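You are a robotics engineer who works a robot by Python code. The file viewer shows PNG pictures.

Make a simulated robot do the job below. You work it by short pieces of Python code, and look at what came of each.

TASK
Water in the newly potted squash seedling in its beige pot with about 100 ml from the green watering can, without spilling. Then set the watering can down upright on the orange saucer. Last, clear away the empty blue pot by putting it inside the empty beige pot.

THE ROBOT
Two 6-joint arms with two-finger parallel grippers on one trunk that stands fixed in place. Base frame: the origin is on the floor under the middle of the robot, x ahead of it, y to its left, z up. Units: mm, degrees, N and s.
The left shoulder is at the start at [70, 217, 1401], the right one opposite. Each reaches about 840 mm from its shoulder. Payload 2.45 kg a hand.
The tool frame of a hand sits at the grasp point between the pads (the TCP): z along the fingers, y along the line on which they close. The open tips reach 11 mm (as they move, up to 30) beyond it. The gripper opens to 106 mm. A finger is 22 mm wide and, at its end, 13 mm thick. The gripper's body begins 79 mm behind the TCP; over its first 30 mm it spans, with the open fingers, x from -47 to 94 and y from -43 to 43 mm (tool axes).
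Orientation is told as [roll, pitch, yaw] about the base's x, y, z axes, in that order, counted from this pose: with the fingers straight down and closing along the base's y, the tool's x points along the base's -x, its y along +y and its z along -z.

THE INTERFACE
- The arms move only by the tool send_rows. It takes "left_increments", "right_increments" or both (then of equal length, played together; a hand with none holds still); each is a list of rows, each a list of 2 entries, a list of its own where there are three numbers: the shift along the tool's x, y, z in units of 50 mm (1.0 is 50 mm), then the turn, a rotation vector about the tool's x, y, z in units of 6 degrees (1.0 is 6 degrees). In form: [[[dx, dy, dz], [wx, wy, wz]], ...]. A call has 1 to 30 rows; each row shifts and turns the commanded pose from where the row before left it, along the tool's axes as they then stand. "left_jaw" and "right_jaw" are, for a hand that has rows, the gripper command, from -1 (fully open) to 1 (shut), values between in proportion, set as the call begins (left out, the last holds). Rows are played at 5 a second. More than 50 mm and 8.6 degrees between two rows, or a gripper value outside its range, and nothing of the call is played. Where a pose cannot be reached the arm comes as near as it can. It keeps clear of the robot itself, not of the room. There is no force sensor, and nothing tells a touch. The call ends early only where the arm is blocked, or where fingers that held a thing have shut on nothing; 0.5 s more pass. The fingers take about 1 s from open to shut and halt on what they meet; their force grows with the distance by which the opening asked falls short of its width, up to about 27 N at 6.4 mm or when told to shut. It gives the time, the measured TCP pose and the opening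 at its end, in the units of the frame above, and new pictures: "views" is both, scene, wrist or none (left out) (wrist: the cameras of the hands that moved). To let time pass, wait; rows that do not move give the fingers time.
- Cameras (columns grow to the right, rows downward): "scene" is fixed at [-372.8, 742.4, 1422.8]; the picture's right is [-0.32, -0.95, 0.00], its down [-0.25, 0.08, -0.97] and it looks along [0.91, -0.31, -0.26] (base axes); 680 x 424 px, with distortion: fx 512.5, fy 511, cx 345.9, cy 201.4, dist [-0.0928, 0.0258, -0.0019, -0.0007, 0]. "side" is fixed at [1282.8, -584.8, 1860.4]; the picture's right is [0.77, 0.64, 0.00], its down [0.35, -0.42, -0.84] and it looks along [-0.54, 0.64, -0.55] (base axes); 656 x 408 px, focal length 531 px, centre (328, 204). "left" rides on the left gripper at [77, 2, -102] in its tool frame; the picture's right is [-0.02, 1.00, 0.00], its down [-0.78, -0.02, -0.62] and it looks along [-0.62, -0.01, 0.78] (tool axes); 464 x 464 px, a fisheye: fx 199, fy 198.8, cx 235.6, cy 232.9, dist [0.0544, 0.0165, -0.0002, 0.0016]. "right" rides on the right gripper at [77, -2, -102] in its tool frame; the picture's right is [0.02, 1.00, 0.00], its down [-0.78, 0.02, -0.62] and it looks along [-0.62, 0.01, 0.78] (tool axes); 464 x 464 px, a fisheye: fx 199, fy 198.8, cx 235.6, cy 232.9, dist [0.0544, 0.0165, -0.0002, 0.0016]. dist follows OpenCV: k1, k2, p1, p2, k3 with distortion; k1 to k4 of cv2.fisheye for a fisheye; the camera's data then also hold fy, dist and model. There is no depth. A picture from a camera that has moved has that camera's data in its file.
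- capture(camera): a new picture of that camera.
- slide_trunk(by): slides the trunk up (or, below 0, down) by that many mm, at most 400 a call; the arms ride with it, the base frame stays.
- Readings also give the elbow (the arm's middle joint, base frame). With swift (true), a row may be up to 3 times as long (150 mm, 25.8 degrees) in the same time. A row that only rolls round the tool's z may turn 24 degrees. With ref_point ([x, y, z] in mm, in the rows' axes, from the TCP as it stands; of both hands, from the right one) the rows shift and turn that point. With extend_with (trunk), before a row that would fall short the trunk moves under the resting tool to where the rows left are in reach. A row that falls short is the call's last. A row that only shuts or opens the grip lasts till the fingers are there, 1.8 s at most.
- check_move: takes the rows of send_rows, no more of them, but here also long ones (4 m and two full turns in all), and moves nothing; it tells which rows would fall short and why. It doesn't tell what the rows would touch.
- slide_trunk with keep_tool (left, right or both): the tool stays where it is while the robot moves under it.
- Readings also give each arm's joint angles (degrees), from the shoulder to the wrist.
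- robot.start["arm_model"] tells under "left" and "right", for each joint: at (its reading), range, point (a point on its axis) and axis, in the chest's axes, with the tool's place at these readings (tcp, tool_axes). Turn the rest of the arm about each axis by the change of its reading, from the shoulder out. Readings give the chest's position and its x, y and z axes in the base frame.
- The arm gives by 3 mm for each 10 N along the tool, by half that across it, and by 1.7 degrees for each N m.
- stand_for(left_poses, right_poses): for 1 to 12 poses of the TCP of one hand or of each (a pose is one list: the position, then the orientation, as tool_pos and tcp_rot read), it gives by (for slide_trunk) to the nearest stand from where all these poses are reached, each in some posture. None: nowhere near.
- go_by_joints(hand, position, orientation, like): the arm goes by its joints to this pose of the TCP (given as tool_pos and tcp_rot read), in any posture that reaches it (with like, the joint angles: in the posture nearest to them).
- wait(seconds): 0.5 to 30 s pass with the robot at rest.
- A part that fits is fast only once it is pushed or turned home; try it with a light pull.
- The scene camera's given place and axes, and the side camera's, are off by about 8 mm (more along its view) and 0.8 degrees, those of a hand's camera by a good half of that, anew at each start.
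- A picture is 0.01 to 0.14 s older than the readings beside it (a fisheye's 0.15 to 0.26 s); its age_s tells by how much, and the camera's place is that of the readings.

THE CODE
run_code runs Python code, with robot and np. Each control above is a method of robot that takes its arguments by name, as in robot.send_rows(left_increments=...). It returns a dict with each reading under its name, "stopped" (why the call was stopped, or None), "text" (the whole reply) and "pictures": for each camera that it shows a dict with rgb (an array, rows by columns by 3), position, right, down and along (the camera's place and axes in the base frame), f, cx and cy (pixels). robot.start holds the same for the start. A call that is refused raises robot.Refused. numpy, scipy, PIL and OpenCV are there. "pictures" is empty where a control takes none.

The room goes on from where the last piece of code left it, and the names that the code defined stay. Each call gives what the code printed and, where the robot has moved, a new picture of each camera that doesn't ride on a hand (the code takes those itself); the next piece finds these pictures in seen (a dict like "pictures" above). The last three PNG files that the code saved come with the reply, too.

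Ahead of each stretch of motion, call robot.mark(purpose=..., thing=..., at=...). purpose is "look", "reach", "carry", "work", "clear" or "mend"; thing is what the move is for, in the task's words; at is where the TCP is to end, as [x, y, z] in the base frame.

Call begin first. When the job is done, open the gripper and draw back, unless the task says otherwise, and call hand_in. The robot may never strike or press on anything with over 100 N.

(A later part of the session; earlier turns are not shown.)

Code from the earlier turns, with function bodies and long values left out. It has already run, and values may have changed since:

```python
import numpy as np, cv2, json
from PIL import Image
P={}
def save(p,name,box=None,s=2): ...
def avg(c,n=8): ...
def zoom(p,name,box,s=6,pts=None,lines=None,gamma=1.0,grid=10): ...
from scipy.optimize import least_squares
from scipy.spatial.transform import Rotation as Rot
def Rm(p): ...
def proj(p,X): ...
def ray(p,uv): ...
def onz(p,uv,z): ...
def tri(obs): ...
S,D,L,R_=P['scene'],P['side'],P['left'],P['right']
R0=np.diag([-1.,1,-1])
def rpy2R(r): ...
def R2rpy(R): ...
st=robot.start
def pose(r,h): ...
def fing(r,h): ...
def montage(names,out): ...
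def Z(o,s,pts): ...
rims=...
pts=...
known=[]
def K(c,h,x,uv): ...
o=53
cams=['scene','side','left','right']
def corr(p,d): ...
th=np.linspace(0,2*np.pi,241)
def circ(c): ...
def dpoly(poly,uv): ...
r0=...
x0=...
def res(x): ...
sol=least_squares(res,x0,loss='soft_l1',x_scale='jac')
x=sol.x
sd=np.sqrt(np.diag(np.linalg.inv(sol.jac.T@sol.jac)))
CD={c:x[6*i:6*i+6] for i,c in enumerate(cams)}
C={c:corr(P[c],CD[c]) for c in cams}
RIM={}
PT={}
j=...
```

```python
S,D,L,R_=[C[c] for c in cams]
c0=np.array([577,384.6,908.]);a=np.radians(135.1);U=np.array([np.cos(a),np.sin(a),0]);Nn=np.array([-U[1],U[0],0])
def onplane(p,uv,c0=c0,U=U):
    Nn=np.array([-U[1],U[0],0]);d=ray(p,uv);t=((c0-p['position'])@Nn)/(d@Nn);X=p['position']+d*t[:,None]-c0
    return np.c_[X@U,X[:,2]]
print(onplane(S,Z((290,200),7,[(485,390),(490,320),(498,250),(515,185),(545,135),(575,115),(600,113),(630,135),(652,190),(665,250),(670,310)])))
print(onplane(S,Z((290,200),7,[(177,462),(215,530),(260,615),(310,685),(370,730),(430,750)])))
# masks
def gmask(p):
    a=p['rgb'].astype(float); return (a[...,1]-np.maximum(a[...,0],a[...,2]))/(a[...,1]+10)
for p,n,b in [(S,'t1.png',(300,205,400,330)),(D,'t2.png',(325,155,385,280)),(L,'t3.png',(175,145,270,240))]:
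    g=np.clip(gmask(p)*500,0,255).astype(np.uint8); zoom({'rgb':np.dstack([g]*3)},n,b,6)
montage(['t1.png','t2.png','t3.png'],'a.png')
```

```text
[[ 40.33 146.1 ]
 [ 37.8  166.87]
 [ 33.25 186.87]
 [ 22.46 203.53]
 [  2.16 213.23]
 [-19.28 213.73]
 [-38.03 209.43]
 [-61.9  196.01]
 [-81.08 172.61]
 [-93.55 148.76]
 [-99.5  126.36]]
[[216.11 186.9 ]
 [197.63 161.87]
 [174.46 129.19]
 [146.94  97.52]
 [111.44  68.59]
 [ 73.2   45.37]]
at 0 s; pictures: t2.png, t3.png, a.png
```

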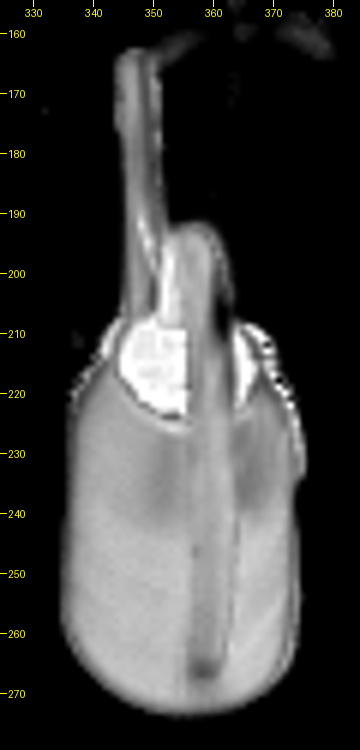

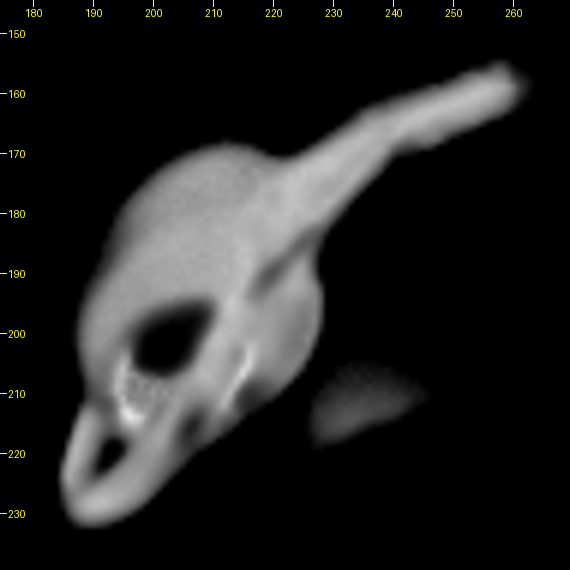

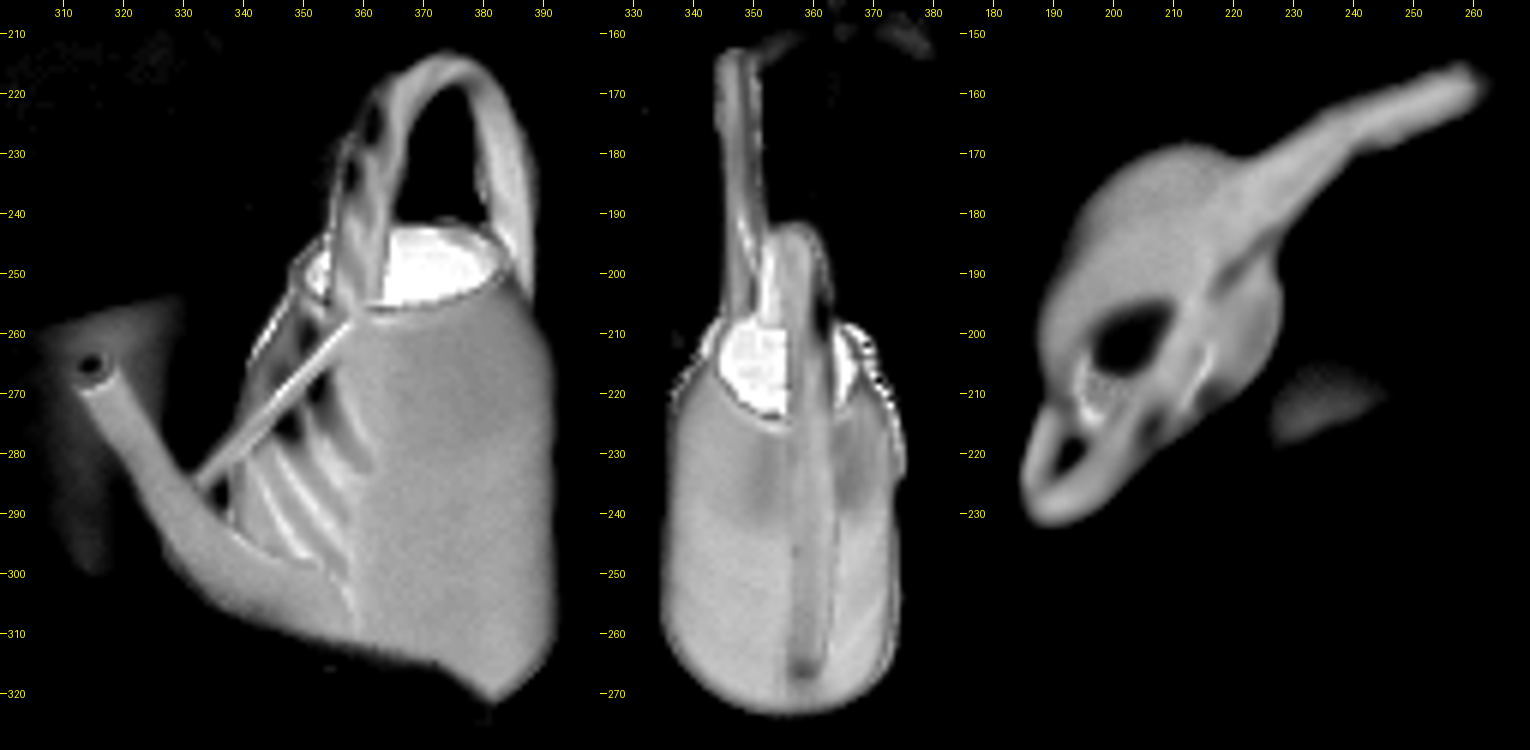

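```python
from scipy.spatial import ConvexHull
sil={'scene':Z((290,200),7,[(680,375),(705,425),(722,475),(724,550),(723,650),(721,750),(708,800),(680,830),(655,847),(400,400),(372,450),(353,495),(343,610)]),
'side':Z((300,135),6,[(245,487),(224,530),(218,590),(216,650),(214,710),(222,760),(260,808),(330,835),(390,826),(432,785),(445,730),(446,650),(448,570),(437,520)]),
'left':Z((170,130),7,[(330,272),(295,272),(240,293),(190,340),(150,405),(128,470),(124,520),(132,562),(405,430),(402,480),(380,535),(345,575)])}
def rings(q):
    x,y,A,B,s0,z1,z2,s2,zm,sm,zb=q; out=[]
    for z,s in [(zb,s0*.95),(zb+4,s0),(z1,1),(z2,s2),(zm,sm)]:
        out.append(np.array([x,y,908+z])+np.outer(A*s*np.cos(th),U)+np.outer(B*s*np.sin(th),Nn))
    return out
q0=np.array([577,384.6,65,55,1,100,120,.9,146,.62,0])
def resb(q):
    rr=rings(q);X=np.vstack(rr);out=[]
    for c,uv in sil.items():
        w=proj(C[c],X);h=ConvexHull(w).vertices;out.append(dpoly(w[np.r_[h,h[0]]],uv))
    for c,uv in rims['mouth'].items(): out.append(dpoly(proj(C[c],rr[-1]),uv))
    out.append((q-q0)/np.array([50,50,50,50,.2,20,10,.2,20,.5,3]))
    return np.concatenate(out)
so=least_squares(resb,q0);qb=so.x;print(qb,so.fun)
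rr=rings(qb)
wl=[np.array([qb[0],qb[1],908+z])+np.outer((qb[2]-2)*np.cos(th),U)+np.outer((qb[3]-2)*np.sin(th),Nn) for z in (30,50,70)]
zoom(S,'t1.png',(300,205,400,330),6,lines=[proj(S,r) for r in rr],gamma=.7)
zoom(D,'t2.png',(325,155,385,280),6,lines=[proj(D,r) for r in rr],gamma=.7)
zoom(L,'t3.png',(178,160,238,240),10,lines=[proj(L,r) for r in wl+rr[-1:]],gamma=.7)
import os
montage(['t1.png','t2.png','t3.png'],'a.png')
for f in ['t1.png','t2.png','t3.png']: os.remove(f)
```

```text
[575.97 385.7   75.31  53.64   1.02  97.55 117.9    0.88 147.06   0.62  -0.04] [ 0.46  0.42  0.5   0.18 -0.05 -0.14 -0.13  0.18  0.56  0.82  0.59  0.36  0.35 -0.4  -0.36 -0.01 -0.07 -0.13 -0.22 -0.46 -0.29 -0.36  0.33  0.09
  0.54  0.41 -0.48  0.18 -0.02  0.05  0.42 -0.51 -0.1   0.44 -0.06 -0.25 -0.85 -1.5  -1.52 -0.05  0.06 -0.    0.01  0.17  0.14  0.48  0.07 -0.06
  0.27  0.06  0.74  0.23 -0.99  0.14  0.3  -0.58 -0.02  0.02  0.21 -0.03  0.1  -0.12 -0.21 -0.12  0.05 -0.   -0.01]
at 0 s; pictures: a.png
```

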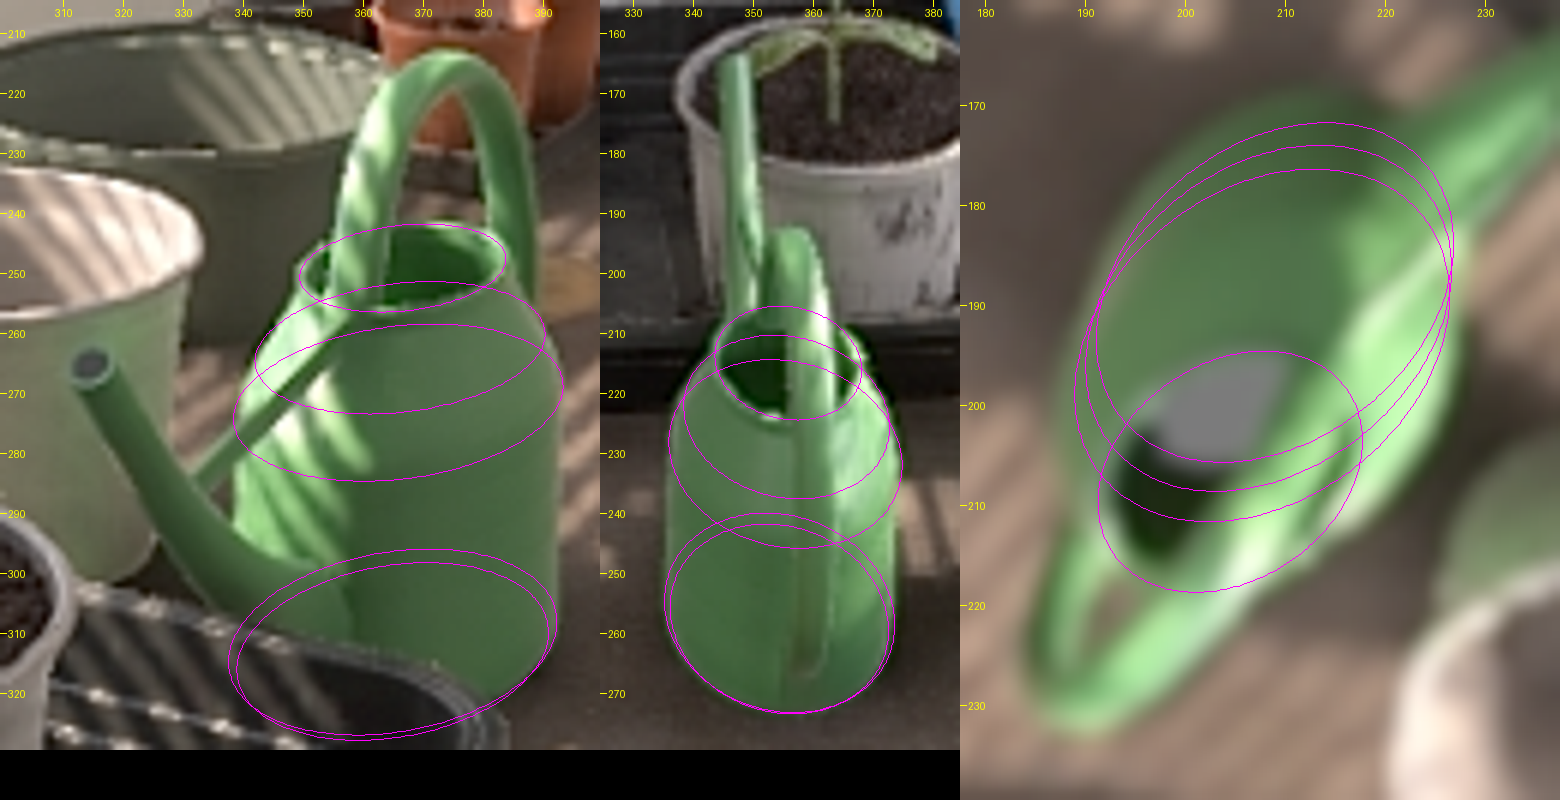

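```python
AM=st['arm_model']['left']
def fk(q,chest=None,full=False):
    cp=np.array((chest or st)['chest position']);cR=np.array((chest or st)['chest axes']).T
    R=np.eye(3);t=np.zeros(3);ps=[]
    for i in range(7):
        p=np.array(AM['point'][i]);ax=np.array(AM['axis'][i]);ps.append(cp+cR@(R@p+t))
        if not ax.any(): continue
        Ri=Rot.from_rotvec(ax/np.linalg.norm(ax)*np.radians(q[i]-AM['at'][i])).as_matrix()
        t=t+R@(p-Ri@p);R=R@Ri
    p=cp+cR@(R@np.array(AM['tcp'])+t);RR=cR@R@np.array(AM['tool_axes']).T
    return (p,RR,np.array(ps)) if full else (p,RR)
idx=[0,1,3,4,5,6];rg=np.array(AM['range'])[idx]
def ik(p,R,q0,chest=None):
    def f(v):
        q=np.zeros(7);q[idx]=v;pp,RR=fk(q,chest);return np.r_[pp-p,200*Rot.from_matrix(RR@R.T).as_rotvec()]
    s=least_squares(f,np.clip(np.array(q0)[idx],rg[:,0]+.01,rg[:,1]-.01),bounds=(rg[:,0],rg[:,1]),max_nfev=60)
    q=np.zeros(7);q[idx]=s.x;return q,np.linalg.norm(s.fun)
def allik(p,R,chest=None,n=20):
    out=[];rs=np.random.RandomState(0)
    for i in range(n):
        q=np.zeros(7);q[idx]=rs.uniform(rg[:,0],rg[:,1]);q,e=ik(p,R,q,chest)
        if e<1 and not any(np.abs(q-o).max()<2 for o in out): out.append(q)
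    return out
def canR(yaw,tilt): return Rot.from_euler('ZY',[yaw,tilt],degrees=True).as_matrix()  # cols: u, n, w
def gripR(al):
    al=np.radians(al);x=-np.array([np.cos(al),0,np.sin(al)]);z=np.array([0,-1.,0]);return np.c_[x,np.cross(z,x),z]
c0=np.array([576,385.6,908.]);G=np.array([-50,10,203.]);GR=gripR(27);TIP=np.array([216,0,187.])
for nm,o,Rc in [('grasp',c0,canR(135.1,0)),('pour',np.array([440,590,1100])-canR(122,36)@TIP,canR(122,36)),('saucer135',np.array([777,91,912]),canR(135,0)),('saucer110',np.array([777,91,912]),canR(110,0)),('saucer90',np.array([777,91,912]),canR(90,0))]:
    p=o+Rc@G;R=Rc@GR;print(nm,p,R2rpy(R))
    for q in allik(p,R,n=10): print('   ',q,fk(q,full=True)[2][3])
print('cot1 tip',tri([(S,(299.5,286.5)),(D,(349,167)),(L,(270,148.5))]))
print('cot2 tip',tri([(D,(380.5,164.5)),(L,(302,172.5))]))
print('node',tri([(S,(262,283)),(D,(363.3,159.5)),(L,(294.5,154.5))]))
print('leaf',tri([(S,(246,264)),(D,(364,146)),(L,(307,153))]))
```

```text
grasp [ 604.36  343.22 1111.  ] [-90.  -27.  135.1]
    [  5.19  -4.98   0.    90.61 -89.23 -45.33 144.83] [ 127.46  191.72 1107.84]
    [  5.18  -4.94   0.    90.6   90.79  45.34 -35.14] [ 127.38  191.9  1107.8 ]
pour [ 540.57  410.18 1269.3 ] [-90.   9. 122.]
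    [ -7.7   40.27   0.   128.5  -33.45 -60.09 164.04] [  70.05  409.91 1171.47]
saucer135 [ 805.28   48.57 1115.  ] [-90. -27. 135.]
saucer110 [ 784.7   40.6 1115. ] [-90. -27. 110.]
saucer90 [ 767.   41. 1115.] [-90. -27.  90.]
    [ 31.09 -19.73   0.    51.29  48.13  13.54  -1.41] [ 241.15  117.06 1175.78]
cot1 tip (array([ 407.3,  567.4, 1066.9]), [[0.5, -0.0], [-0.5, 0.2], [0.8, 0.5]])
cot2 tip (array([ 469. ,  654.8, 1062.7]), [[0.4, -0.2], [-0.4, -0.4]])
node (array([ 419.2,  627.7, 1074.4]), [[0.9, 0.7], [-0.1, -0.2], [0.5, 0.5]])
leaf (array([ 405.6,  649.3, 1112. ]), [[4.0, 3.1], [0.4, -1.0], [1.9, 1.4]])
at 0 s; pictures: none, as the robot has not moved
```

```python
from scipy.spatial.transform import Slerp
def interp(a,b,n):
    sl=Slerp([0,1],Rot.from_matrix([a[1],b[1]]));return [(a[0]+(b[0]-a[0])*t,sl(t).as_matrix()) for t in np.linspace(0,1,n+1)[1:]]
def track(path,q,ch,every=3):
    for i,(p,R) in enumerate(path):
        q,e=ik(p,R,q,ch)
        if i%every==0 or i==len(path)-1 or e>1: ps=fk(q,ch,True)[2];print(i,p.round(),q.round(),round(e,1),'elb',ps[3].round(),'wr',ps[5].round())
    return q
G=np.array([-55,12,200.]);GR=gripR(32)
def tcp_of(o,Rc): return (o+Rc@G,Rc@GR)
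for dz in (0,-100):
    ch={'chest position':np.array(st['chest position'])+[0,0,dz],'chest axes':st['chest axes']}
    p,R=pose(st,'left');s0=(p+[0,0,dz],R)
    g=tcp_of(c0,canR(135.1,0));pre=(g[0]-60*g[1][:,2],g[1])
    po=tcp_of(np.array([440,590,1100])-canR(122,36)@TIP,canR(122,36))
    sa=tcp_of(np.array([777,91,912]),canR(85,0));up=tcp_of(np.array([600,320,1000]),canR(120,0))
    print('dz',dz,np.degrees(Rot.from_matrix(R.T@g[1]).magnitude()))
    q=track(interp(s0,pre,20),st['left_joint angles'],ch,2)
    q=track(interp(g,po,4),q,ch);q=track(interp(po,up,3)+interp(up,sa,6),q,ch)
```

```text
dz 0 127.8559551042892
0 [ 374.  474. 1439.] [  20.  119.    0.   96.  121. -102.    9.] 0.0 elb [  50.  477. 1547.] wr [ 355.  475. 1655.]
2 [ 394.  455. 1404.] [  38.   90.    0.  106.   97. -113.   30.] 4.5 elb [  94.  515. 1419.] wr [ 343.  454. 1616.]
3 [ 404.  446. 1387.] [  36.   90.    0.  109.   95. -108.   36.] 16.5 elb [  95.  515. 1418.] wr [ 351.  437. 1601.]
4 [ 414.  436. 1369.] [  33.   90.    0.  113.   92. -103.   42.] 27.0 elb [  96.  515. 1416.] wr [ 356.  418. 1583.]
5 [ 424.  427. 1352.] [ 29.  90.   0. 117.  88. -98.  50.] 35.7 elb [  97.  515. 1415.] wr [ 360.  397. 1562.]
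6 [ 434.  418. 1334.] [ 25.  90.   0. 121.  82. -93.  59.] 42.0 elb [  98.  515. 1413.] wr [ 361.  373. 1537.]
7 [ 444.  408. 1317.] [ 21.  90.   0. 126.  74. -89.  69.] 45.4 elb [  99.  515. 1411.] wr [ 359.  348. 1508.]
8 [ 454.  399. 1300.] [ 15.  90.   0. 131.  64. -84.  81.] 45.2 elb [ 100.  515. 1408.] wr [ 353.  325. 1474.]
9 [ 464.  389. 1282.] [  8.  90.   0. 136.  52. -80.  93.] 40.9 elb [ 100.  515. 1405.] wr [ 345.  305. 1437.]
10 [ 474.  380. 1265.] [ -1.  90.   0. 139.  39. -77. 105.] 32.3 elb [ 101.  515. 1401.] wr [ 335.  292. 1398.]
11 [ 484.  371. 1247.] [ -9.  90.   0. 140.  25. -74. 117.] 19.5 elb [ 100.  515. 1396.] wr [ 326.  285. 1361.]
12 [ 494.  361. 1230.] [-16.  90.   0. 141.  13. -72. 127.] 3.1 elb [ 100.  515. 1393.] wr [ 318.  284. 1328.]
14 [ 514.  343. 1195.] [-10.  18.   0. 134. -24. -65.  80.] 0.0 elb [  51.  309. 1116.] wr [ 332.  246. 1264.]
16 [ 534.  324. 1160.] [-10.  -5.   0. 123. -52. -45.  90.] 0.0 elb [  49.  190. 1103.] wr [ 358.  204. 1200.]
18 [ 554.  305. 1125.] [ -6. -14.   0. 107. -86. -39. 124.] 0.0 elb [  69.  147. 1110.] wr [ 391.  162. 1138.]
19 [ 564.  296. 1108.] [  -3.  -15.    0.   97. -101.  -43.  142.] 0.0 elb [  87.  139. 1112.] wr [ 411.  142. 1108.]
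0 [ 590.  355. 1148.] [  2.  -2.   0. 102. -76. -44. 136.] 0.0 elb [ 109.  209. 1104.] wr [ 429.  210. 1151.]
3 [ 542.  404. 1270.] [ -7.  37.   0. 129. -34. -59. 156.] 0.0 elb [  73.  396. 1160.] wr [ 358.  289. 1270.]
0 [ 567.  358. 1247.] [ -2.  11.   0. 123. -45. -47. 129.] 0.0 elb [  90.  274. 1107.] wr [ 382.  245. 1246.]
3 [ 641.  228. 1185.] [  5. -18.   0. 102. -71. -26. 108.] 0.0 elb [ 126.  128. 1120.] wr [ 443.  139. 1185.]
6 [ 713.  114. 1141.] [ 15. -20.   0.  79. -81. -12. 119.] 0.0 elb [ 175.  118. 1138.] wr [ 497.   88. 1141.]
8 [ 760.   37. 1112.] [  28.  -19.    0.   57. -131.   -6.  172.] 4.3 elb [ 230.  121. 1166.] wr [ 543.   55. 1118.]
dz -100 127.8559551042892
0 [ 374.  474. 1344.] [  19.  121.    0.   95.  122. -102.    9.] 0.0 elb [  49.  474. 1453.] wr [ 355.  475. 1560.]
2 [ 394.  455. 1319.] [  34.  100.    0.  105.  105. -106.   28.] 0.0 elb [  67.  511. 1359.] wr [ 338.  455. 1529.]
3 [ 404.  446. 1307.] [  39.   90.    0.  109.   96. -110.   35.] 8.3 elb [  94.  515. 1319.] wr [ 340.  441. 1516.]
4 [ 414.  436. 1294.] [  37.   90.    0.  112.   93. -105.   42.] 17.7 elb [  95.  515. 1318.] wr [ 344.  423. 1503.]
5 [ 424.  427. 1282.] [  34.   90.    0.  116.   90. -101.   49.] 25.7 elb [  96.  515. 1317.] wr [ 347.  403. 1487.]
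6 [ 434.  418. 1269.] [ 31.  90.   0. 120.  85. -96.  57.] 31.8 elb [  96.  515. 1316.] wr [ 348.  381. 1469.]
7 [ 444.  408. 1257.] [ 28.  90.   0. 124.  79. -92.  66.] 35.8 elb [  97.  515. 1314.] wr [ 348.  358. 1447.]
8 [ 454.  399. 1245.] [ 24.  90.   0. 129.  71. -88.  76.] 36.9 elb [  98.  515. 1313.] wr [ 345.  335. 1421.]
9 [ 464.  389. 1232.] [ 19.  90.   0. 134.  62. -85.  87.] 34.9 elb [  99.  515. 1310.] wr [ 340.  314. 1391.]
10 [ 474.  380. 1220.] [ 12.  90.   0. 138.  51. -82.  98.] 29.4 elb [ 100.  515. 1307.] wr [ 334.  297. 1358.]
11 [ 484.  371. 1207.] [  6.  90.   0. 140.  39. -79. 109.] 20.3 elb [ 101.  515. 1304.] wr [ 328.  285. 1326.]
12 [ 494.  361. 1195.] [ -1.  90.   0. 142.  27. -77. 119.] 8.0 elb [ 101.  515. 1300.] wr [ 322.  279. 1294.]
14 [ 514.  343. 1170.] [  1.  24.   0. 140. -16. -80.  76.] 0.0 elb [ 104.  339. 1029.] wr [ 332.  246. 1239.]
16 [ 534.  324. 1145.] [ -2.  -7.   0. 132. -43. -56.  73.] 0.0 elb [  90.  179. 1004.] wr [ 358.  204. 1185.]
18 [ 554.  305. 1120.] [ -2. -19.   0. 119. -72. -42.  99.] 0.0 elb [  91.  118. 1019.] wr [ 391.  162. 1133.]
19 [ 564.  296. 1108.] [ -0. -22.   0. 112. -88. -41. 117.] 0.0 elb [ 100.  108. 1023.] wr [ 411.  142. 1108.]
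0 [ 590.  355. 1148.] [  7.  -2.   0. 114. -61. -50. 114.] 0.0 elb [ 138.  206. 1009.] wr [ 429.  210. 1151.]
3 [ 542.  404. 1270.] [  6.  49.   0. 134. -17. -74. 151.] 0.0 elb [ 122.  443. 1111.] wr [ 358.  289. 1270.]
0 [ 567.  358. 1247.] [ 10.  14.   0. 130. -32. -62. 114.] 0.0 elb [ 152.  291. 1022.] wr [ 382.  245. 1246.]
3 [ 641.  228. 1185.] [ 12. -22.   0. 112. -52. -35.  80.] 0.0 elb [ 157.  104. 1037.] wr [ 443.  139. 1185.]
4 [ 665.  190. 1171.] [ 13. -23.   0. 106. -47. -30.  77.] 2.9 elb [ 163.  101. 1041.] wr [ 459.  125. 1170.]
5 [ 689.  152. 1156.] [ 16. -23.   0. 100. -42. -25.  74.] 4.9 elb [ 174.  101. 1045.] wr [ 478.  111. 1155.]
6 [ 713.  114. 1141.] [ 19. -23.   0.  92. -37. -21.  71.] 4.7 elb [ 187.  101. 1051.] wr [ 499.   95. 1140.]
7 [ 736.   75. 1127.] [ 23. -23.   0.  83. -33. -17.  68.] 2.4 elb [ 205.  101. 1059.] wr [ 520.   75. 1126.]
8 [ 760.   37. 1112.] [ 28. -23.   0.  73. -28. -12.  65.] 0.0 elb [ 226.  103. 1072.] wr [ 544.   56. 1112.]
at 0 s; pictures: none, as the robot has not moved
```

```python
g=tcp_of(c0,canR(135.1,0));pre=(g[0]-55*g[1][:,2],g[1])
qpre,_=ik(*pre,[-3,-15,0,97,-101,-43,142]);qs=np.array(st['left_joint angles'])
CAMT=np.array([77,2,-102.])
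def show(qa,qb,n=10):
    for t in np.linspace(0,1,n+1):
        q=qa+(qb-qa)*t;p,R,ps=fk(q,full=True);cam=p+R@CAMT;v=c0+[0,0,147]-cam;vt=R.T@v
        print(round(t,2),p.round(),R[:,2],'cam',cam.round(),'zen',round(np.degrees(np.arccos(-v[2]/np.linalg.norm(v)))),'d',round(np.linalg.norm(v)),'vt',vt.round())
show(qs,qpre)
s0=pose(st,'left');path=interp(s0,pre,20)
for i,pp in [(13,[560,385,1250]),(14,[550,370,1250]),(15,[550,370,1250])]:
    ql,e=ik(np.array(pp,float),path[i][1],[-10,18,0,134,-24,-65,80]);print(i,ql,e,R2rpy(path[i][1]));show(qs,ql,5)
```

```text
0.0 [ 361.  483. 1458.] [-0.  0. -1.] cam [ 284.  485. 1560.] zen 31 d 592 vt [-293. -101.  505.]
0.1 [ 402.  549. 1384.] [ 0.07  0.15 -0.99] cam [ 320.  516. 1476.] zen 34 d 510 vt [-166. -246.  414.]
0.2 [ 441.  597. 1309.] [ 0.15  0.3  -0.94] cam [ 359.  534. 1384.] zen 39 d 421 vt [ -28. -295.  300.]
0.3 [ 476.  623. 1238.] [ 0.24  0.43 -0.87] cam [ 398.  537. 1292.] zen 45 d 333 vt [  73. -268.  183.]
0.4 [ 506.  627. 1176.] [ 0.32  0.55 -0.77] cam [ 435.  525. 1207.] zen 52 d 250 vt [ 115. -204.   87.]
0.5 [ 530.  609. 1127.] [ 0.41  0.64 -0.65] cam [ 469.  497. 1136.] zen 62 d 175 vt [ 104. -138.   25.]
0.6 [ 548.  572. 1092.] [ 0.48  0.7  -0.52] cam [ 497.  455. 1082.] zen 75 d 109 vt [ 63. -88.   4.]
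0.7 [ 559.  518. 1073.] [ 0.55  0.74 -0.38] cam [ 518.  399. 1049.] zen 96 d 60 vt [ 16. -54.  20.]
0.8 [ 564.  451. 1070.] [ 0.61  0.76 -0.24] cam [ 532.  332. 1037.] zen 105 d 72 vt [-25. -23.  63.]
0.9 [ 566.  377. 1082.] [ 0.66  0.74 -0.11] cam [ 539.  258. 1043.] zen 95 d 133 vt [-59.  17. 118.]
1.0 [ 568.  299. 1108.] [0.71 0.71 0.  ] cam [ 541.  182. 1065.] zen 87 d 207 vt [-96.  72. 169.]
13 [  4.34  42.76   0.   128.1    1.08 -74.56  84.17] 2.5100362782224717e-13 [-55.68 -46.73  88.59]
0.0 [ 361.  483. 1458.] [-0.  0. -1.] cam [ 284.  485. 1560.] zen 31 d 592 vt [-293. -101.  505.]
0.2 [ 404.  521. 1356.] [ 0.04  0.17 -0.99] cam [ 323.  491. 1451.] zen 35 d 482 vt [-197. -213.  384.]
0.4 [ 454.  521. 1273.] [ 0.2   0.29 -0.94] cam [ 363.  469. 1347.] zen 38 d 371 vt [ -84. -214.  291.]
0.6 [ 506.  487. 1223.] [ 0.43  0.35 -0.83] cam [ 404.  422. 1266.] zen 40 d 274 vt [   4. -139.  236.]
0.8 [ 546.  434. 1216.] [ 0.67  0.37 -0.65] cam [ 444.  357. 1225.] zen 39 d 217 vt [ 54. -25. 209.]
1.0 [ 560.  385. 1250.] [ 0.84  0.39 -0.39] cam [ 472.  294. 1232.] zen 38 d 225 vt [ 64. 100. 191.]
14 [  2.48  30.76   0.   130.73 -12.08 -73.88  82.4 ] 3.0855688634152544e-13 [-62.87 -45.89  97.73]
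0.0 [ 361.  483. 1458.] [-0.  0. -1.] cam [ 284.  485. 1560.] zen 31 d 592 vt [-293. -101.  505.]
0.2 [ 408.  523. 1342.] [ 0.05  0.17 -0.98] cam [ 327.  494. 1437.] zen 35 d 469 vt [-197. -212.  369.]
0.4 [ 462.  515. 1250.] [ 0.22  0.29 -0.93] cam [ 369.  466. 1322.] zen 40 d 348 vt [ -86. -201.  270.]
0.6 [ 515.  470. 1200.] [ 0.47  0.35 -0.81] cam [ 410.  407. 1238.] zen 42 d 248 vt [  -4. -116.  219.]
0.8 [ 550.  411. 1203.] [ 0.71  0.37 -0.6 ] cam [ 448.  334. 1205.] zen 43 d 204 vt [ 40.  -1. 200.]
1.0 [ 550.  370. 1250.] [ 0.84  0.44 -0.32] cam [ 471.  273. 1226.] zen 42 d 230 vt [ 55. 114. 193.]
15 [  1.58  22.94   0.   129.91 -22.12 -69.75  83.68] 1.515499242378581e-13 [-69.64 -44.29 106.47]
0.0 [ 361.  483. 1458.] [-0.  0. -1.] cam [ 284.  485. 1560.] zen 31 d 592 vt [-293. -101.  505.]
0.2 [ 413.  527. 1335.] [ 0.06  0.18 -0.98] cam [ 331.  497. 1428.] zen 36 d 460 vt [-186. -215.  362.]
0.4 [ 473.  517. 1238.] [ 0.26  0.3  -0.92] cam [ 377.  467. 1306.] zen 41 d 330 vt [ -70. -195.  257.]
0.6 [ 528.  467. 1189.] [ 0.52  0.35 -0.78] cam [ 422.  403. 1220.] zen 43 d 226 vt [   7. -101.  202.]
0.8 [ 560.  406. 1198.] [ 0.75  0.39 -0.54] cam [ 461.  326. 1191.] zen 44 d 189 vt [ 42.  16. 183.]
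1.0 [ 550.  370. 1250.] [ 0.83  0.5  -0.25] cam [ 480.  267. 1220.] zen 43 d 225 vt [ 54. 124. 180.]
at 0 s; pictures: none, as the robot has not moved
```

```python
for i,pp in [(8,[535,420,1270]),(9,[540,410,1265]),(10,[545,400,1260])]:
    lk=(np.array(pp,float),path[i][1])
    ql,e=ik(*lk,[10,40,0,124,24,-75,60]);print(i,ql,e,R2rpy(path[i][1]));show(qs,ql,5)
    track(interp(lk,pre,10),ql,st,2)
```

```text
8 [  4.87  90.03   0.   119.46  60.63 -63.55  73.92] 7.159840678358905 [-22.6  -39.35  45.63]
0.0 [ 361.  483. 1458.] [-0.  0. -1.] cam [ 284.  485. 1560.] zen 31 d 592 vt [-293. -101.  505.]
0.2 [ 398.  500. 1402.] [ 0.07  0.12 -0.99] cam [ 315.  476. 1496.] zen 32 d 520 vt [-200. -182.  444.]
0.4 [ 437.  503. 1352.] [ 0.18  0.2  -0.96] cam [ 346.  461. 1432.] zen 33 d 448 vt [-100. -198.  389.]
0.6 [ 475.  491. 1312.] [ 0.33  0.25 -0.91] cam [ 377.  438. 1374.] zen 33 d 380 vt [ -16. -161.  344.]
0.8 [ 511.  462. 1284.] [ 0.5   0.23 -0.84] cam [ 405.  404. 1327.] zen 32 d 322 vt [ 38. -85. 308.]
1.0 [ 540.  418. 1270.] [ 0.67  0.16 -0.73] cam [ 428.  360. 1296.] zen 32 d 283 vt [ 56.  14. 277.]
0 [ 538.  408. 1254.] [ -1.  90.   0. 124.  48. -61.  89.] 6.0 elb [ 101.  515. 1400.] wr [ 385.  360. 1396.]
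2 [ 545.  384. 1221.] [ -1.  58.   0. 129.  15. -71.  88.] 0.0 elb [  97.  470. 1243.] wr [ 369.  318. 1331.]
4 [ 551.  360. 1189.] [ -3.  24.   0. 127. -17. -65.  80.] 0.0 elb [  85.  337. 1127.] wr [ 370.  269. 1265.]
6 [ 558.  336. 1157.] [ -6.   0.   0. 119. -46. -48.  89.] 0.0 elb [  72.  220. 1101.] wr [ 380.  219. 1201.]
8 [ 564.  311. 1124.] [ -4. -11.   0. 105. -83. -40. 123.] 0.0 elb [  79.  158. 1107.] wr [ 401.  170. 1138.]
9 [ 568.  299. 1108.] [  -2.  -14.    0.   97. -100.  -44.  141.] 0.0 elb [  91.  143. 1111.] wr [ 415.  146. 1108.]
9 [  1.49  90.03   0.   123.1   50.79 -61.4   85.82] 5.308573468356588 [-28.1  -42.19  53.17]
0.0 [ 361.  483. 1458.] [-0.  0. -1.] cam [ 284.  485. 1560.] zen 31 d 592 vt [-293. -101.  505.]
0.2 [ 400.  504. 1397.] [ 0.06  0.15 -0.99] cam [ 318.  474. 1490.] zen 32 d 514 vt [-191. -201.  433.]
0.4 [ 440.  509. 1344.] [ 0.18  0.26 -0.95] cam [ 351.  458. 1421.] zen 33 d 435 vt [ -80. -218.  368.]
0.6 [ 480.  495. 1303.] [ 0.35  0.32 -0.88] cam [ 383.  432. 1358.] zen 33 d 362 vt [   9. -170.  319.]
0.8 [ 516.  461. 1276.] [ 0.54  0.3  -0.79] cam [ 413.  394. 1309.] zen 33 d 302 vt [ 58. -80. 286.]
1.0 [ 543.  408. 1265.] [ 0.72  0.2  -0.66] cam [ 434.  343. 1280.] zen 33 d 269 vt [ 63.  34. 260.]
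0 [ 543.  399. 1249.] [ -4.  90.   0. 127.  38. -59. 100.] 0.9 elb [ 101.  515. 1398.] wr [ 376.  346. 1378.]
2 [ 548.  377. 1218.] [ -1.  47.   0. 129.   6. -73.  84.] 0.0 elb [  99.  434. 1196.] wr [ 370.  304. 1317.]
4 [ 554.  355. 1186.] [ -3.  18.   0. 126. -23. -62.  79.] 0.0 elb [  84.  308. 1116.] wr [ 372.  258. 1255.]
6 [ 559.  333. 1155.] [ -5.  -2.   0. 117. -50. -46.  92.] 0.0 elb [  73.  209. 1101.] wr [ 383.  212. 1195.]
8 [ 565.  310. 1124.] [ -4. -12.   0. 105. -85. -40. 124.] 0.0 elb [  80.  157. 1108.] wr [ 402.  167. 1136.]
9 [ 568.  299. 1108.] [  -2.  -14.    0.   97. -100.  -44.  141.] 0.0 elb [  91.  143. 1111.] wr [ 415.  146. 1108.]
10 [ -2.3   90.04   0.   126.3   40.18 -60.04  97.85] 0.31744744642172235 [-34.3  -44.43  61.36]
0.0 [ 361.  483. 1458.] [-0.  0. -1.] cam [ 284.  485. 1560.] zen 31 d 592 vt [-293. -101.  505.]
0.2 [ 401.  509. 1392.] [ 0.06  0.19 -0.98] cam [ 320.  473. 1485.] zen 32 d 508 vt [-183. -221.  419.]
0.4 [ 442.  517. 1337.] [ 0.18  0.33 -0.93] cam [ 356.  456. 1409.] zen 33 d 423 vt [ -58. -238.  344.]
0.6 [ 484.  502. 1295.] [ 0.36  0.4  -0.84] cam [ 390.  428. 1342.] zen 34 d 344 vt [  34. -179.  292.]
0.8 [ 521.  462. 1269.] [ 0.57  0.36 -0.73] cam [ 420.  386. 1292.] zen 33 d 283 vt [ 76. -73. 263.]
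1.0 [ 545.  400. 1260.] [ 0.77  0.24 -0.59] cam [ 439.  329. 1265.] zen 35 d 257 vt [ 65.  53. 243.]
0 [ 547.  390. 1245.] [  2.  66.   0. 128.  25. -71.  89.] 0.0 elb [ 104.  490. 1282.] wr [ 374.  329. 1360.]
2 [ 552.  370. 1214.] [ -0.  36.   0. 129.  -4. -72.  81.] 0.0 elb [ 100.  394. 1161.] wr [ 371.  289. 1303.]
4 [ 556.  350. 1184.] [ -3.  12.   0. 124. -29. -59.  80.] 0.0 elb [  84.  281. 1108.] wr [ 375.  247. 1246.]
6 [ 561.  330. 1154.] [ -5.  -4.   0. 116. -55. -45.  95.] 0.0 elb [  74.  199. 1102.] wr [ 386.  206. 1189.]
8 [ 565.  309. 1123.] [ -4. -12.   0. 104. -86. -41. 126.] 0.0 elb [  81.  155. 1108.] wr [ 404.  165. 1134.]
9 [ 568.  299. 1108.] [  -2.  -14.    0.   97. -100.  -44.  141.] 0.0 elb [  91.  143. 1111.] wr [ 415.  146. 1108.]
at 0 s; pictures: none, as the robot has not moved
```

```python
lk=(np.array([572,385,1238.]),path[10][1])
ql,e=ik(*lk,[10,40,0,124,24,-75,60]);print(ql,e,R2rpy(lk[1]),lk[1]);show(qs,ql,10)
track(interp(lk,pre,10),ql,st,1)
for p,R in interp(lk,pre,10):
    Rc=canR(135.1,0)
    print([(Rc.T@(p+R@np.array([0,y,27])-c0)).round() for y in(-35,35)])
```

```text
[ 11.63  48.99   0.   121.64  23.92 -78.7   67.85] 5.047668889732498e-13 [-34.3  -44.43  61.36] [[-0.34 -0.54  0.77]
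 [-0.63  0.74  0.24]
 [-0.7  -0.4  -0.59]]
0.0 [ 361.  483. 1458.] [-0.  0. -1.] cam [ 284.  485. 1560.] zen 31 d 592 vt [-293. -101.  505.]
0.1 [ 379.  502. 1414.] [ 0.02  0.06 -1.  ] cam [ 300.  492. 1514.] zen 33 d 546 vt [-257. -153.  457.]
0.2 [ 399.  513. 1371.] [ 0.05  0.11 -0.99] cam [ 317.  493. 1467.] zen 34 d 498 vt [-211. -185.  411.]
0.3 [ 421.  516. 1331.] [ 0.11  0.15 -0.98] cam [ 335.  487. 1421.] zen 36 d 450 vt [-162. -198.  370.]
0.4 [ 445.  512. 1296.] [ 0.18  0.19 -0.97] cam [ 354.  475. 1377.] zen 37 d 402 vt [-114. -192.  334.]
0.5 [ 470.  501. 1267.] [ 0.27  0.22 -0.94] cam [ 373.  458. 1338.] zen 37 d 355 vt [ -68. -171.  304.]
0.6 [ 495.  484. 1244.] [ 0.37  0.23 -0.9 ] cam [ 392.  435. 1303.] zen 37 d 313 vt [ -28. -137.  279.]
0.7 [ 519.  462. 1230.] [ 0.47  0.24 -0.85] cam [ 412.  408. 1276.] zen 37 d 276 vt [  4. -94. 259.]
0.8 [ 540.  437. 1224.] [ 0.58  0.24 -0.78] cam [ 431.  378. 1256.] zen 36 d 248 vt [ 29. -43. 242.]
0.9 [ 558.  411. 1227.] [ 0.68  0.24 -0.69] cam [ 450.  346. 1245.] zen 35 d 232 vt [ 44.  12. 227.]
1.0 [ 572.  385. 1238.] [ 0.77  0.24 -0.59] cam [ 466.  314. 1243.] zen 35 d 230 vt [ 49.  70. 213.]
0 [ 572.  376. 1225.] [  8.  43.   0. 123.  13. -77.  71.] 0.0 elb [ 132.  419. 1188.] wr [ 398.  315. 1340.]
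1 [ 571.  368. 1212.] [  5.  34.   0. 124.   2. -74.  72.] 0.0 elb [ 123.  386. 1159.] wr [ 393.  297. 1314.]
2 [ 571.  359. 1199.] [  3.  25.   0. 124.  -9. -69.  73.] 0.0 elb [ 113.  345. 1133.] wr [ 390.  278. 1287.]
3 [ 570.  351. 1186.] [  0.  16.   0. 123. -20. -63.  75.] 0.0 elb [ 102.  301. 1115.] wr [ 388.  259. 1261.]
4 [ 570.  342. 1173.] [ -2.   8.   0. 121. -31. -56.  79.] 0.0 elb [  92.  259. 1105.] wr [ 389.  240. 1235.]
5 [ 569.  334. 1160.] [ -3.   1.   0. 118. -43. -49.  86.] 0.0 elb [  85.  223. 1102.] wr [ 391.  221. 1208.]
6 [ 569.  325. 1147.] [ -4.  -5.   0. 114. -57. -44.  97.] 0.0 elb [  80.  193. 1103.] wr [ 394.  201. 1182.]
7 [ 569.  316. 1134.] [ -4.  -9.   0. 109. -72. -41. 111.] 0.0 elb [  80.  171. 1105.] wr [ 399.  182. 1157.]
8 [ 568.  308. 1121.] [ -3. -12.   0. 103. -87. -41. 127.] 0.0 elb [  83.  154. 1108.] wr [ 406.  164. 1132.]
9 [ 568.  299. 1108.] [  -2.  -14.    0.   97. -100.  -44.  141.] 0.0 elb [  91.  143. 1111.] wr [ 415.  146. 1108.]
[array([-44.,  -7., 318.]), array([ 18., -15., 287.])]
[array([-49.,  -3., 309.]), array([ 12.,  -9., 274.])]
[array([-53.,   1., 299.]), array([  6.,  -3., 261.])]
[array([-57.,   6., 290.]), array([ -1.,   4., 248.])]
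[array([-60.,  11., 280.]), array([ -7.,  10., 235.])]
[array([-63.,  16., 270.]), array([-13.,  16., 222.])]
[array([-66.,  21., 260.]), array([-19.,  22., 209.])]
[array([-69.,  27., 250.]), array([-25.,  28., 196.])]
[array([-71.,  33., 240.]), array([-31.,  34., 183.])]
[array([-74.,  40., 230.]), array([-36.,  40., 170.])]
at 0 s; pictures: none, as the robot has not moved
```

```python
lk=(np.array([576,380,1255.]),path[10][1])
ql,e=ik(*lk,[10,40,0,124,24,-75,60]);print(ql,e)
robot.mark(purpose='reach',thing='green watering can',at=g[0].round().tolist())
r=robot.go_by_joints(hand='left',position=lk[0].tolist(),orientation=R2rpy(lk[1]).tolist(),like=ql.tolist())
print(r['text'])
r1=r;L1raw=avg('left',8);L1=corr(L1raw,CD['left'])
S1raw=avg('scene',2);D1raw=avg('side',2)
zoom(L1,'a.png',(0,0,464,464),2,gamma=.8,grid=40)
zoom(L1,'b.png',(150,20,420,290),4,lines=[proj(L1,x) for x in rr],gamma=.7,grid=20)
```

```text
[ 15.68  45.82   0.   121.43  23.24 -82.7   64.97] 1.2267601982410657e-12
clock: 3.9
left_tool_pos: [575.5, 380.6, 1254.5]
left_tcp_rot: [-34.4, -44.5, 61.4]
left_opening: 105.9
left_joint angles: [-20.5, 132.7, 0.0, 122.2, 37.0, -37.4, 140.1]
left_elbow: [165.9, 434.6, 1577.7]
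right_tool_pos: [640.7, -216.3, 1152.4]
right_tcp_rot: [-0.2, 0.1, -0.2]
right_opening: 106.1
right_joint angles: [56.0, 0.1, 0.0, 59.6, 0.0, -115.5, 0.0]
right_elbow: [331.5, -218.0, 1261.7]
trunk travel left (down, up): [-873.0, 67.0]
chest position: [4.6, 2.2, 1400.2]
chest axes: [[1.0, 0.0, -0.0033], [0.0, 1.0, -0.0008], [0.0033, 0.0008, 1.0]]
left 4.070980791599916
scene 0.3945147752497225
side 0.3970768820739678
at 4 s; pictures: scene, side, a.png, b.png
```

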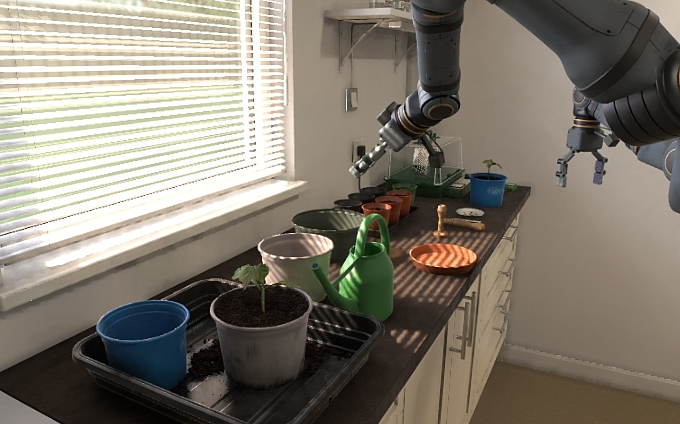

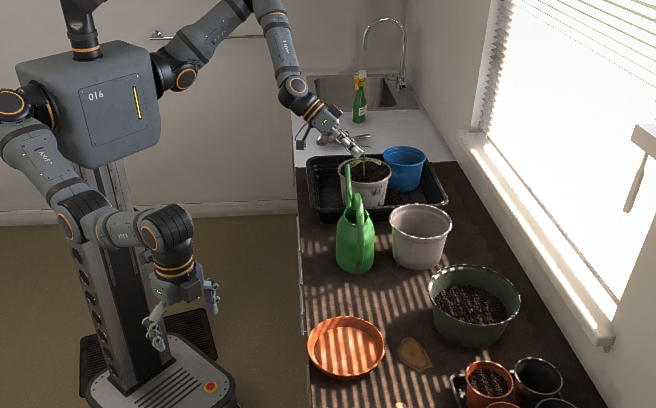

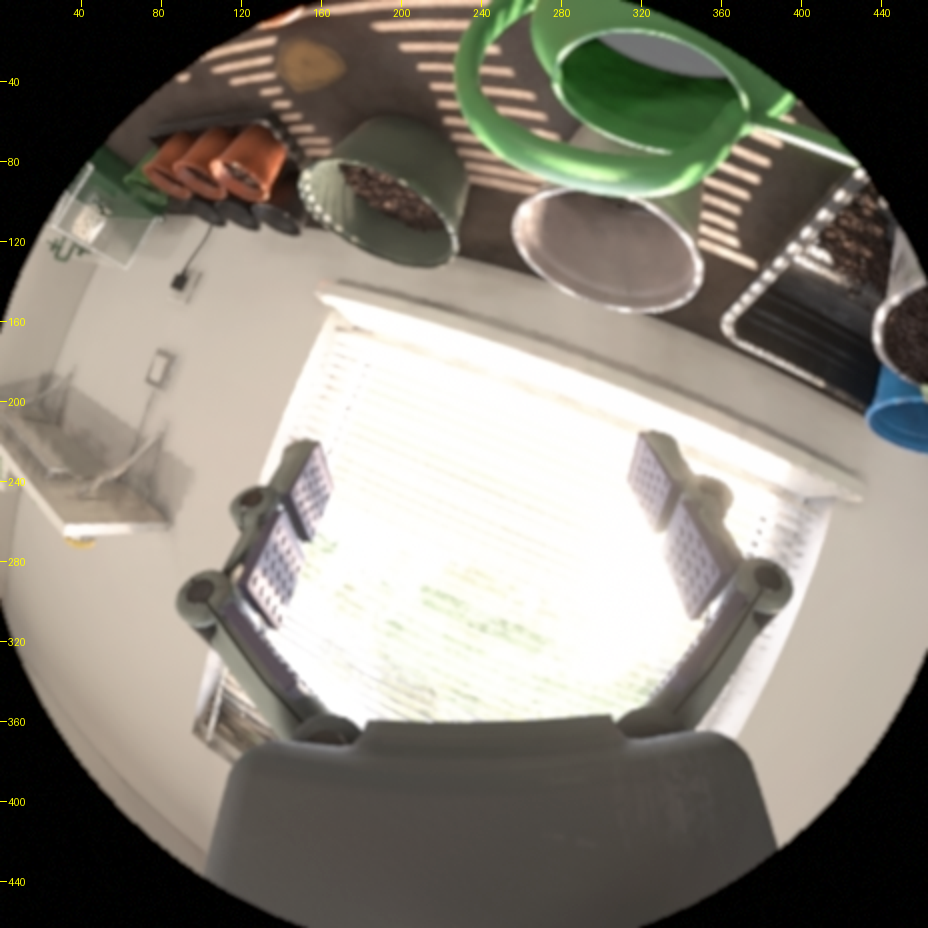

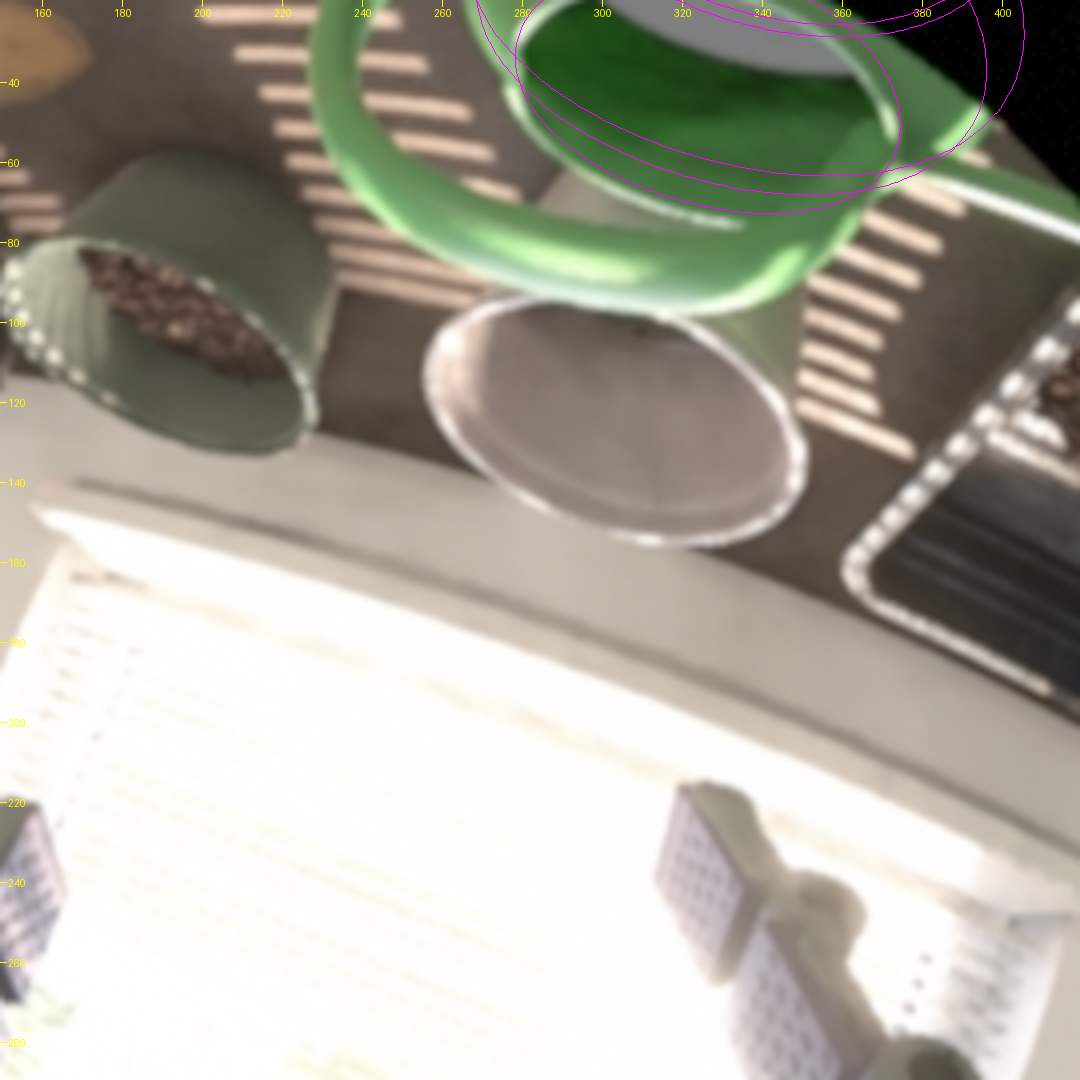

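```python
def rows_of(start,path):
    out=[];p0,Ra=start
    for p,R in path:
        out.append([(Ra.T@(p-p0)/50).tolist(),(np.degrees(Rot.from_matrix(Ra.T@R).as_rotvec())/6).tolist()]);p0,Ra=p,R
    return out
cur=pose(r1,'left')
print(robot.check_move(left_increments=rows_of(cur,interp(cur,pre,12)))['text'])
q1=np.array(r1['left_joint angles']);print(fk(q1,r1)[0])
show(q1,qpre)
wl=[np.array([qb[0],qb[1],908+z])+np.outer((qb[2]-2)*np.cos(th),U)+np.outer((qb[3]-2)*np.sin(th),Nn) for z in (20,30,40,50)]
zoom(L1,'a.png',(215,0,415,170),6,lines=[proj(L1,x) for x in wl+rr[-1:]+[circ(RIM['empty']),circ(RIM['bowl'])]],gamma=.7,grid=10)
zoom(L1,'b.png',(215,0,415,170),6,gamma=.8,grid=10)
```

```text
left hand would fall short: row 3, 4, 5, 6, 7, 8, 9, 10, 11, 12 (row 3: joint 6 at its end (1 is at the shoulder); short by 14.0 mm and 5.0 degrees; the last pose is in reach with the trunk moved by -500.0 mm; with extend_with the robot looks for a place from which the rows are in reach)
[ 572.35  380.04 1257.82]
0.0 [ 573.  380. 1258.] [ 0.77  0.24 -0.59] cam [ 467.  309. 1263.] zen 33 d 247 vt [ 61.  82. 224.]
0.1 [ 590.  407. 1268.] [ 0.86  0.2  -0.47] cam [ 484.  336. 1260.] zen 27 d 230 vt [ 92. 101. 185.]
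0.2 [ 598.  436. 1271.] [ 0.92  0.21 -0.34] cam [ 496.  362. 1249.] zen 23 d 212 vt [113. 106. 144.]
0.3 [ 599.  463. 1263.] [ 0.94  0.25 -0.21] cam [ 505.  383. 1230.] zen 22 d 189 vt [122.  99. 105.]
0.4 [ 593.  484. 1245.] [ 0.94  0.32 -0.11] cam [ 510.  396. 1203.] zen 24 d 163 vt [117.  85.  74.]
0.5 [ 585.  493. 1218.] [ 0.91  0.41 -0.03] cam [ 514.  397. 1171.] zen 29 d 132 vt [100.  67.  55.]
0.6 [ 575.  487. 1185.] [0.87 0.49 0.02] cam [ 517.  384. 1136.] zen 36 d 100 vt [71. 50. 50.]
0.7 [ 568.  463. 1152.] [0.82 0.57 0.04] cam [ 521.  355. 1102.] zen 53 d 79 vt [33. 38. 60.]
0.8 [ 563.  423. 1124.] [0.77 0.63 0.04] cam [ 526.  310. 1076.] zen 77 d 93 vt [-9. 36. 85.]
0.9 [ 564.  367. 1108.] [0.73 0.68 0.03] cam [ 533.  251. 1063.] zen 87 d 141 vt [-53.  46. 123.]
1.0 [ 568.  299. 1108.] [0.71 0.71 0.  ] cam [ 541.  182. 1065.] zen 87 d 207 vt [-96.  72. 169.]
at 4 s; pictures: scene, side, a.png, b.png
```

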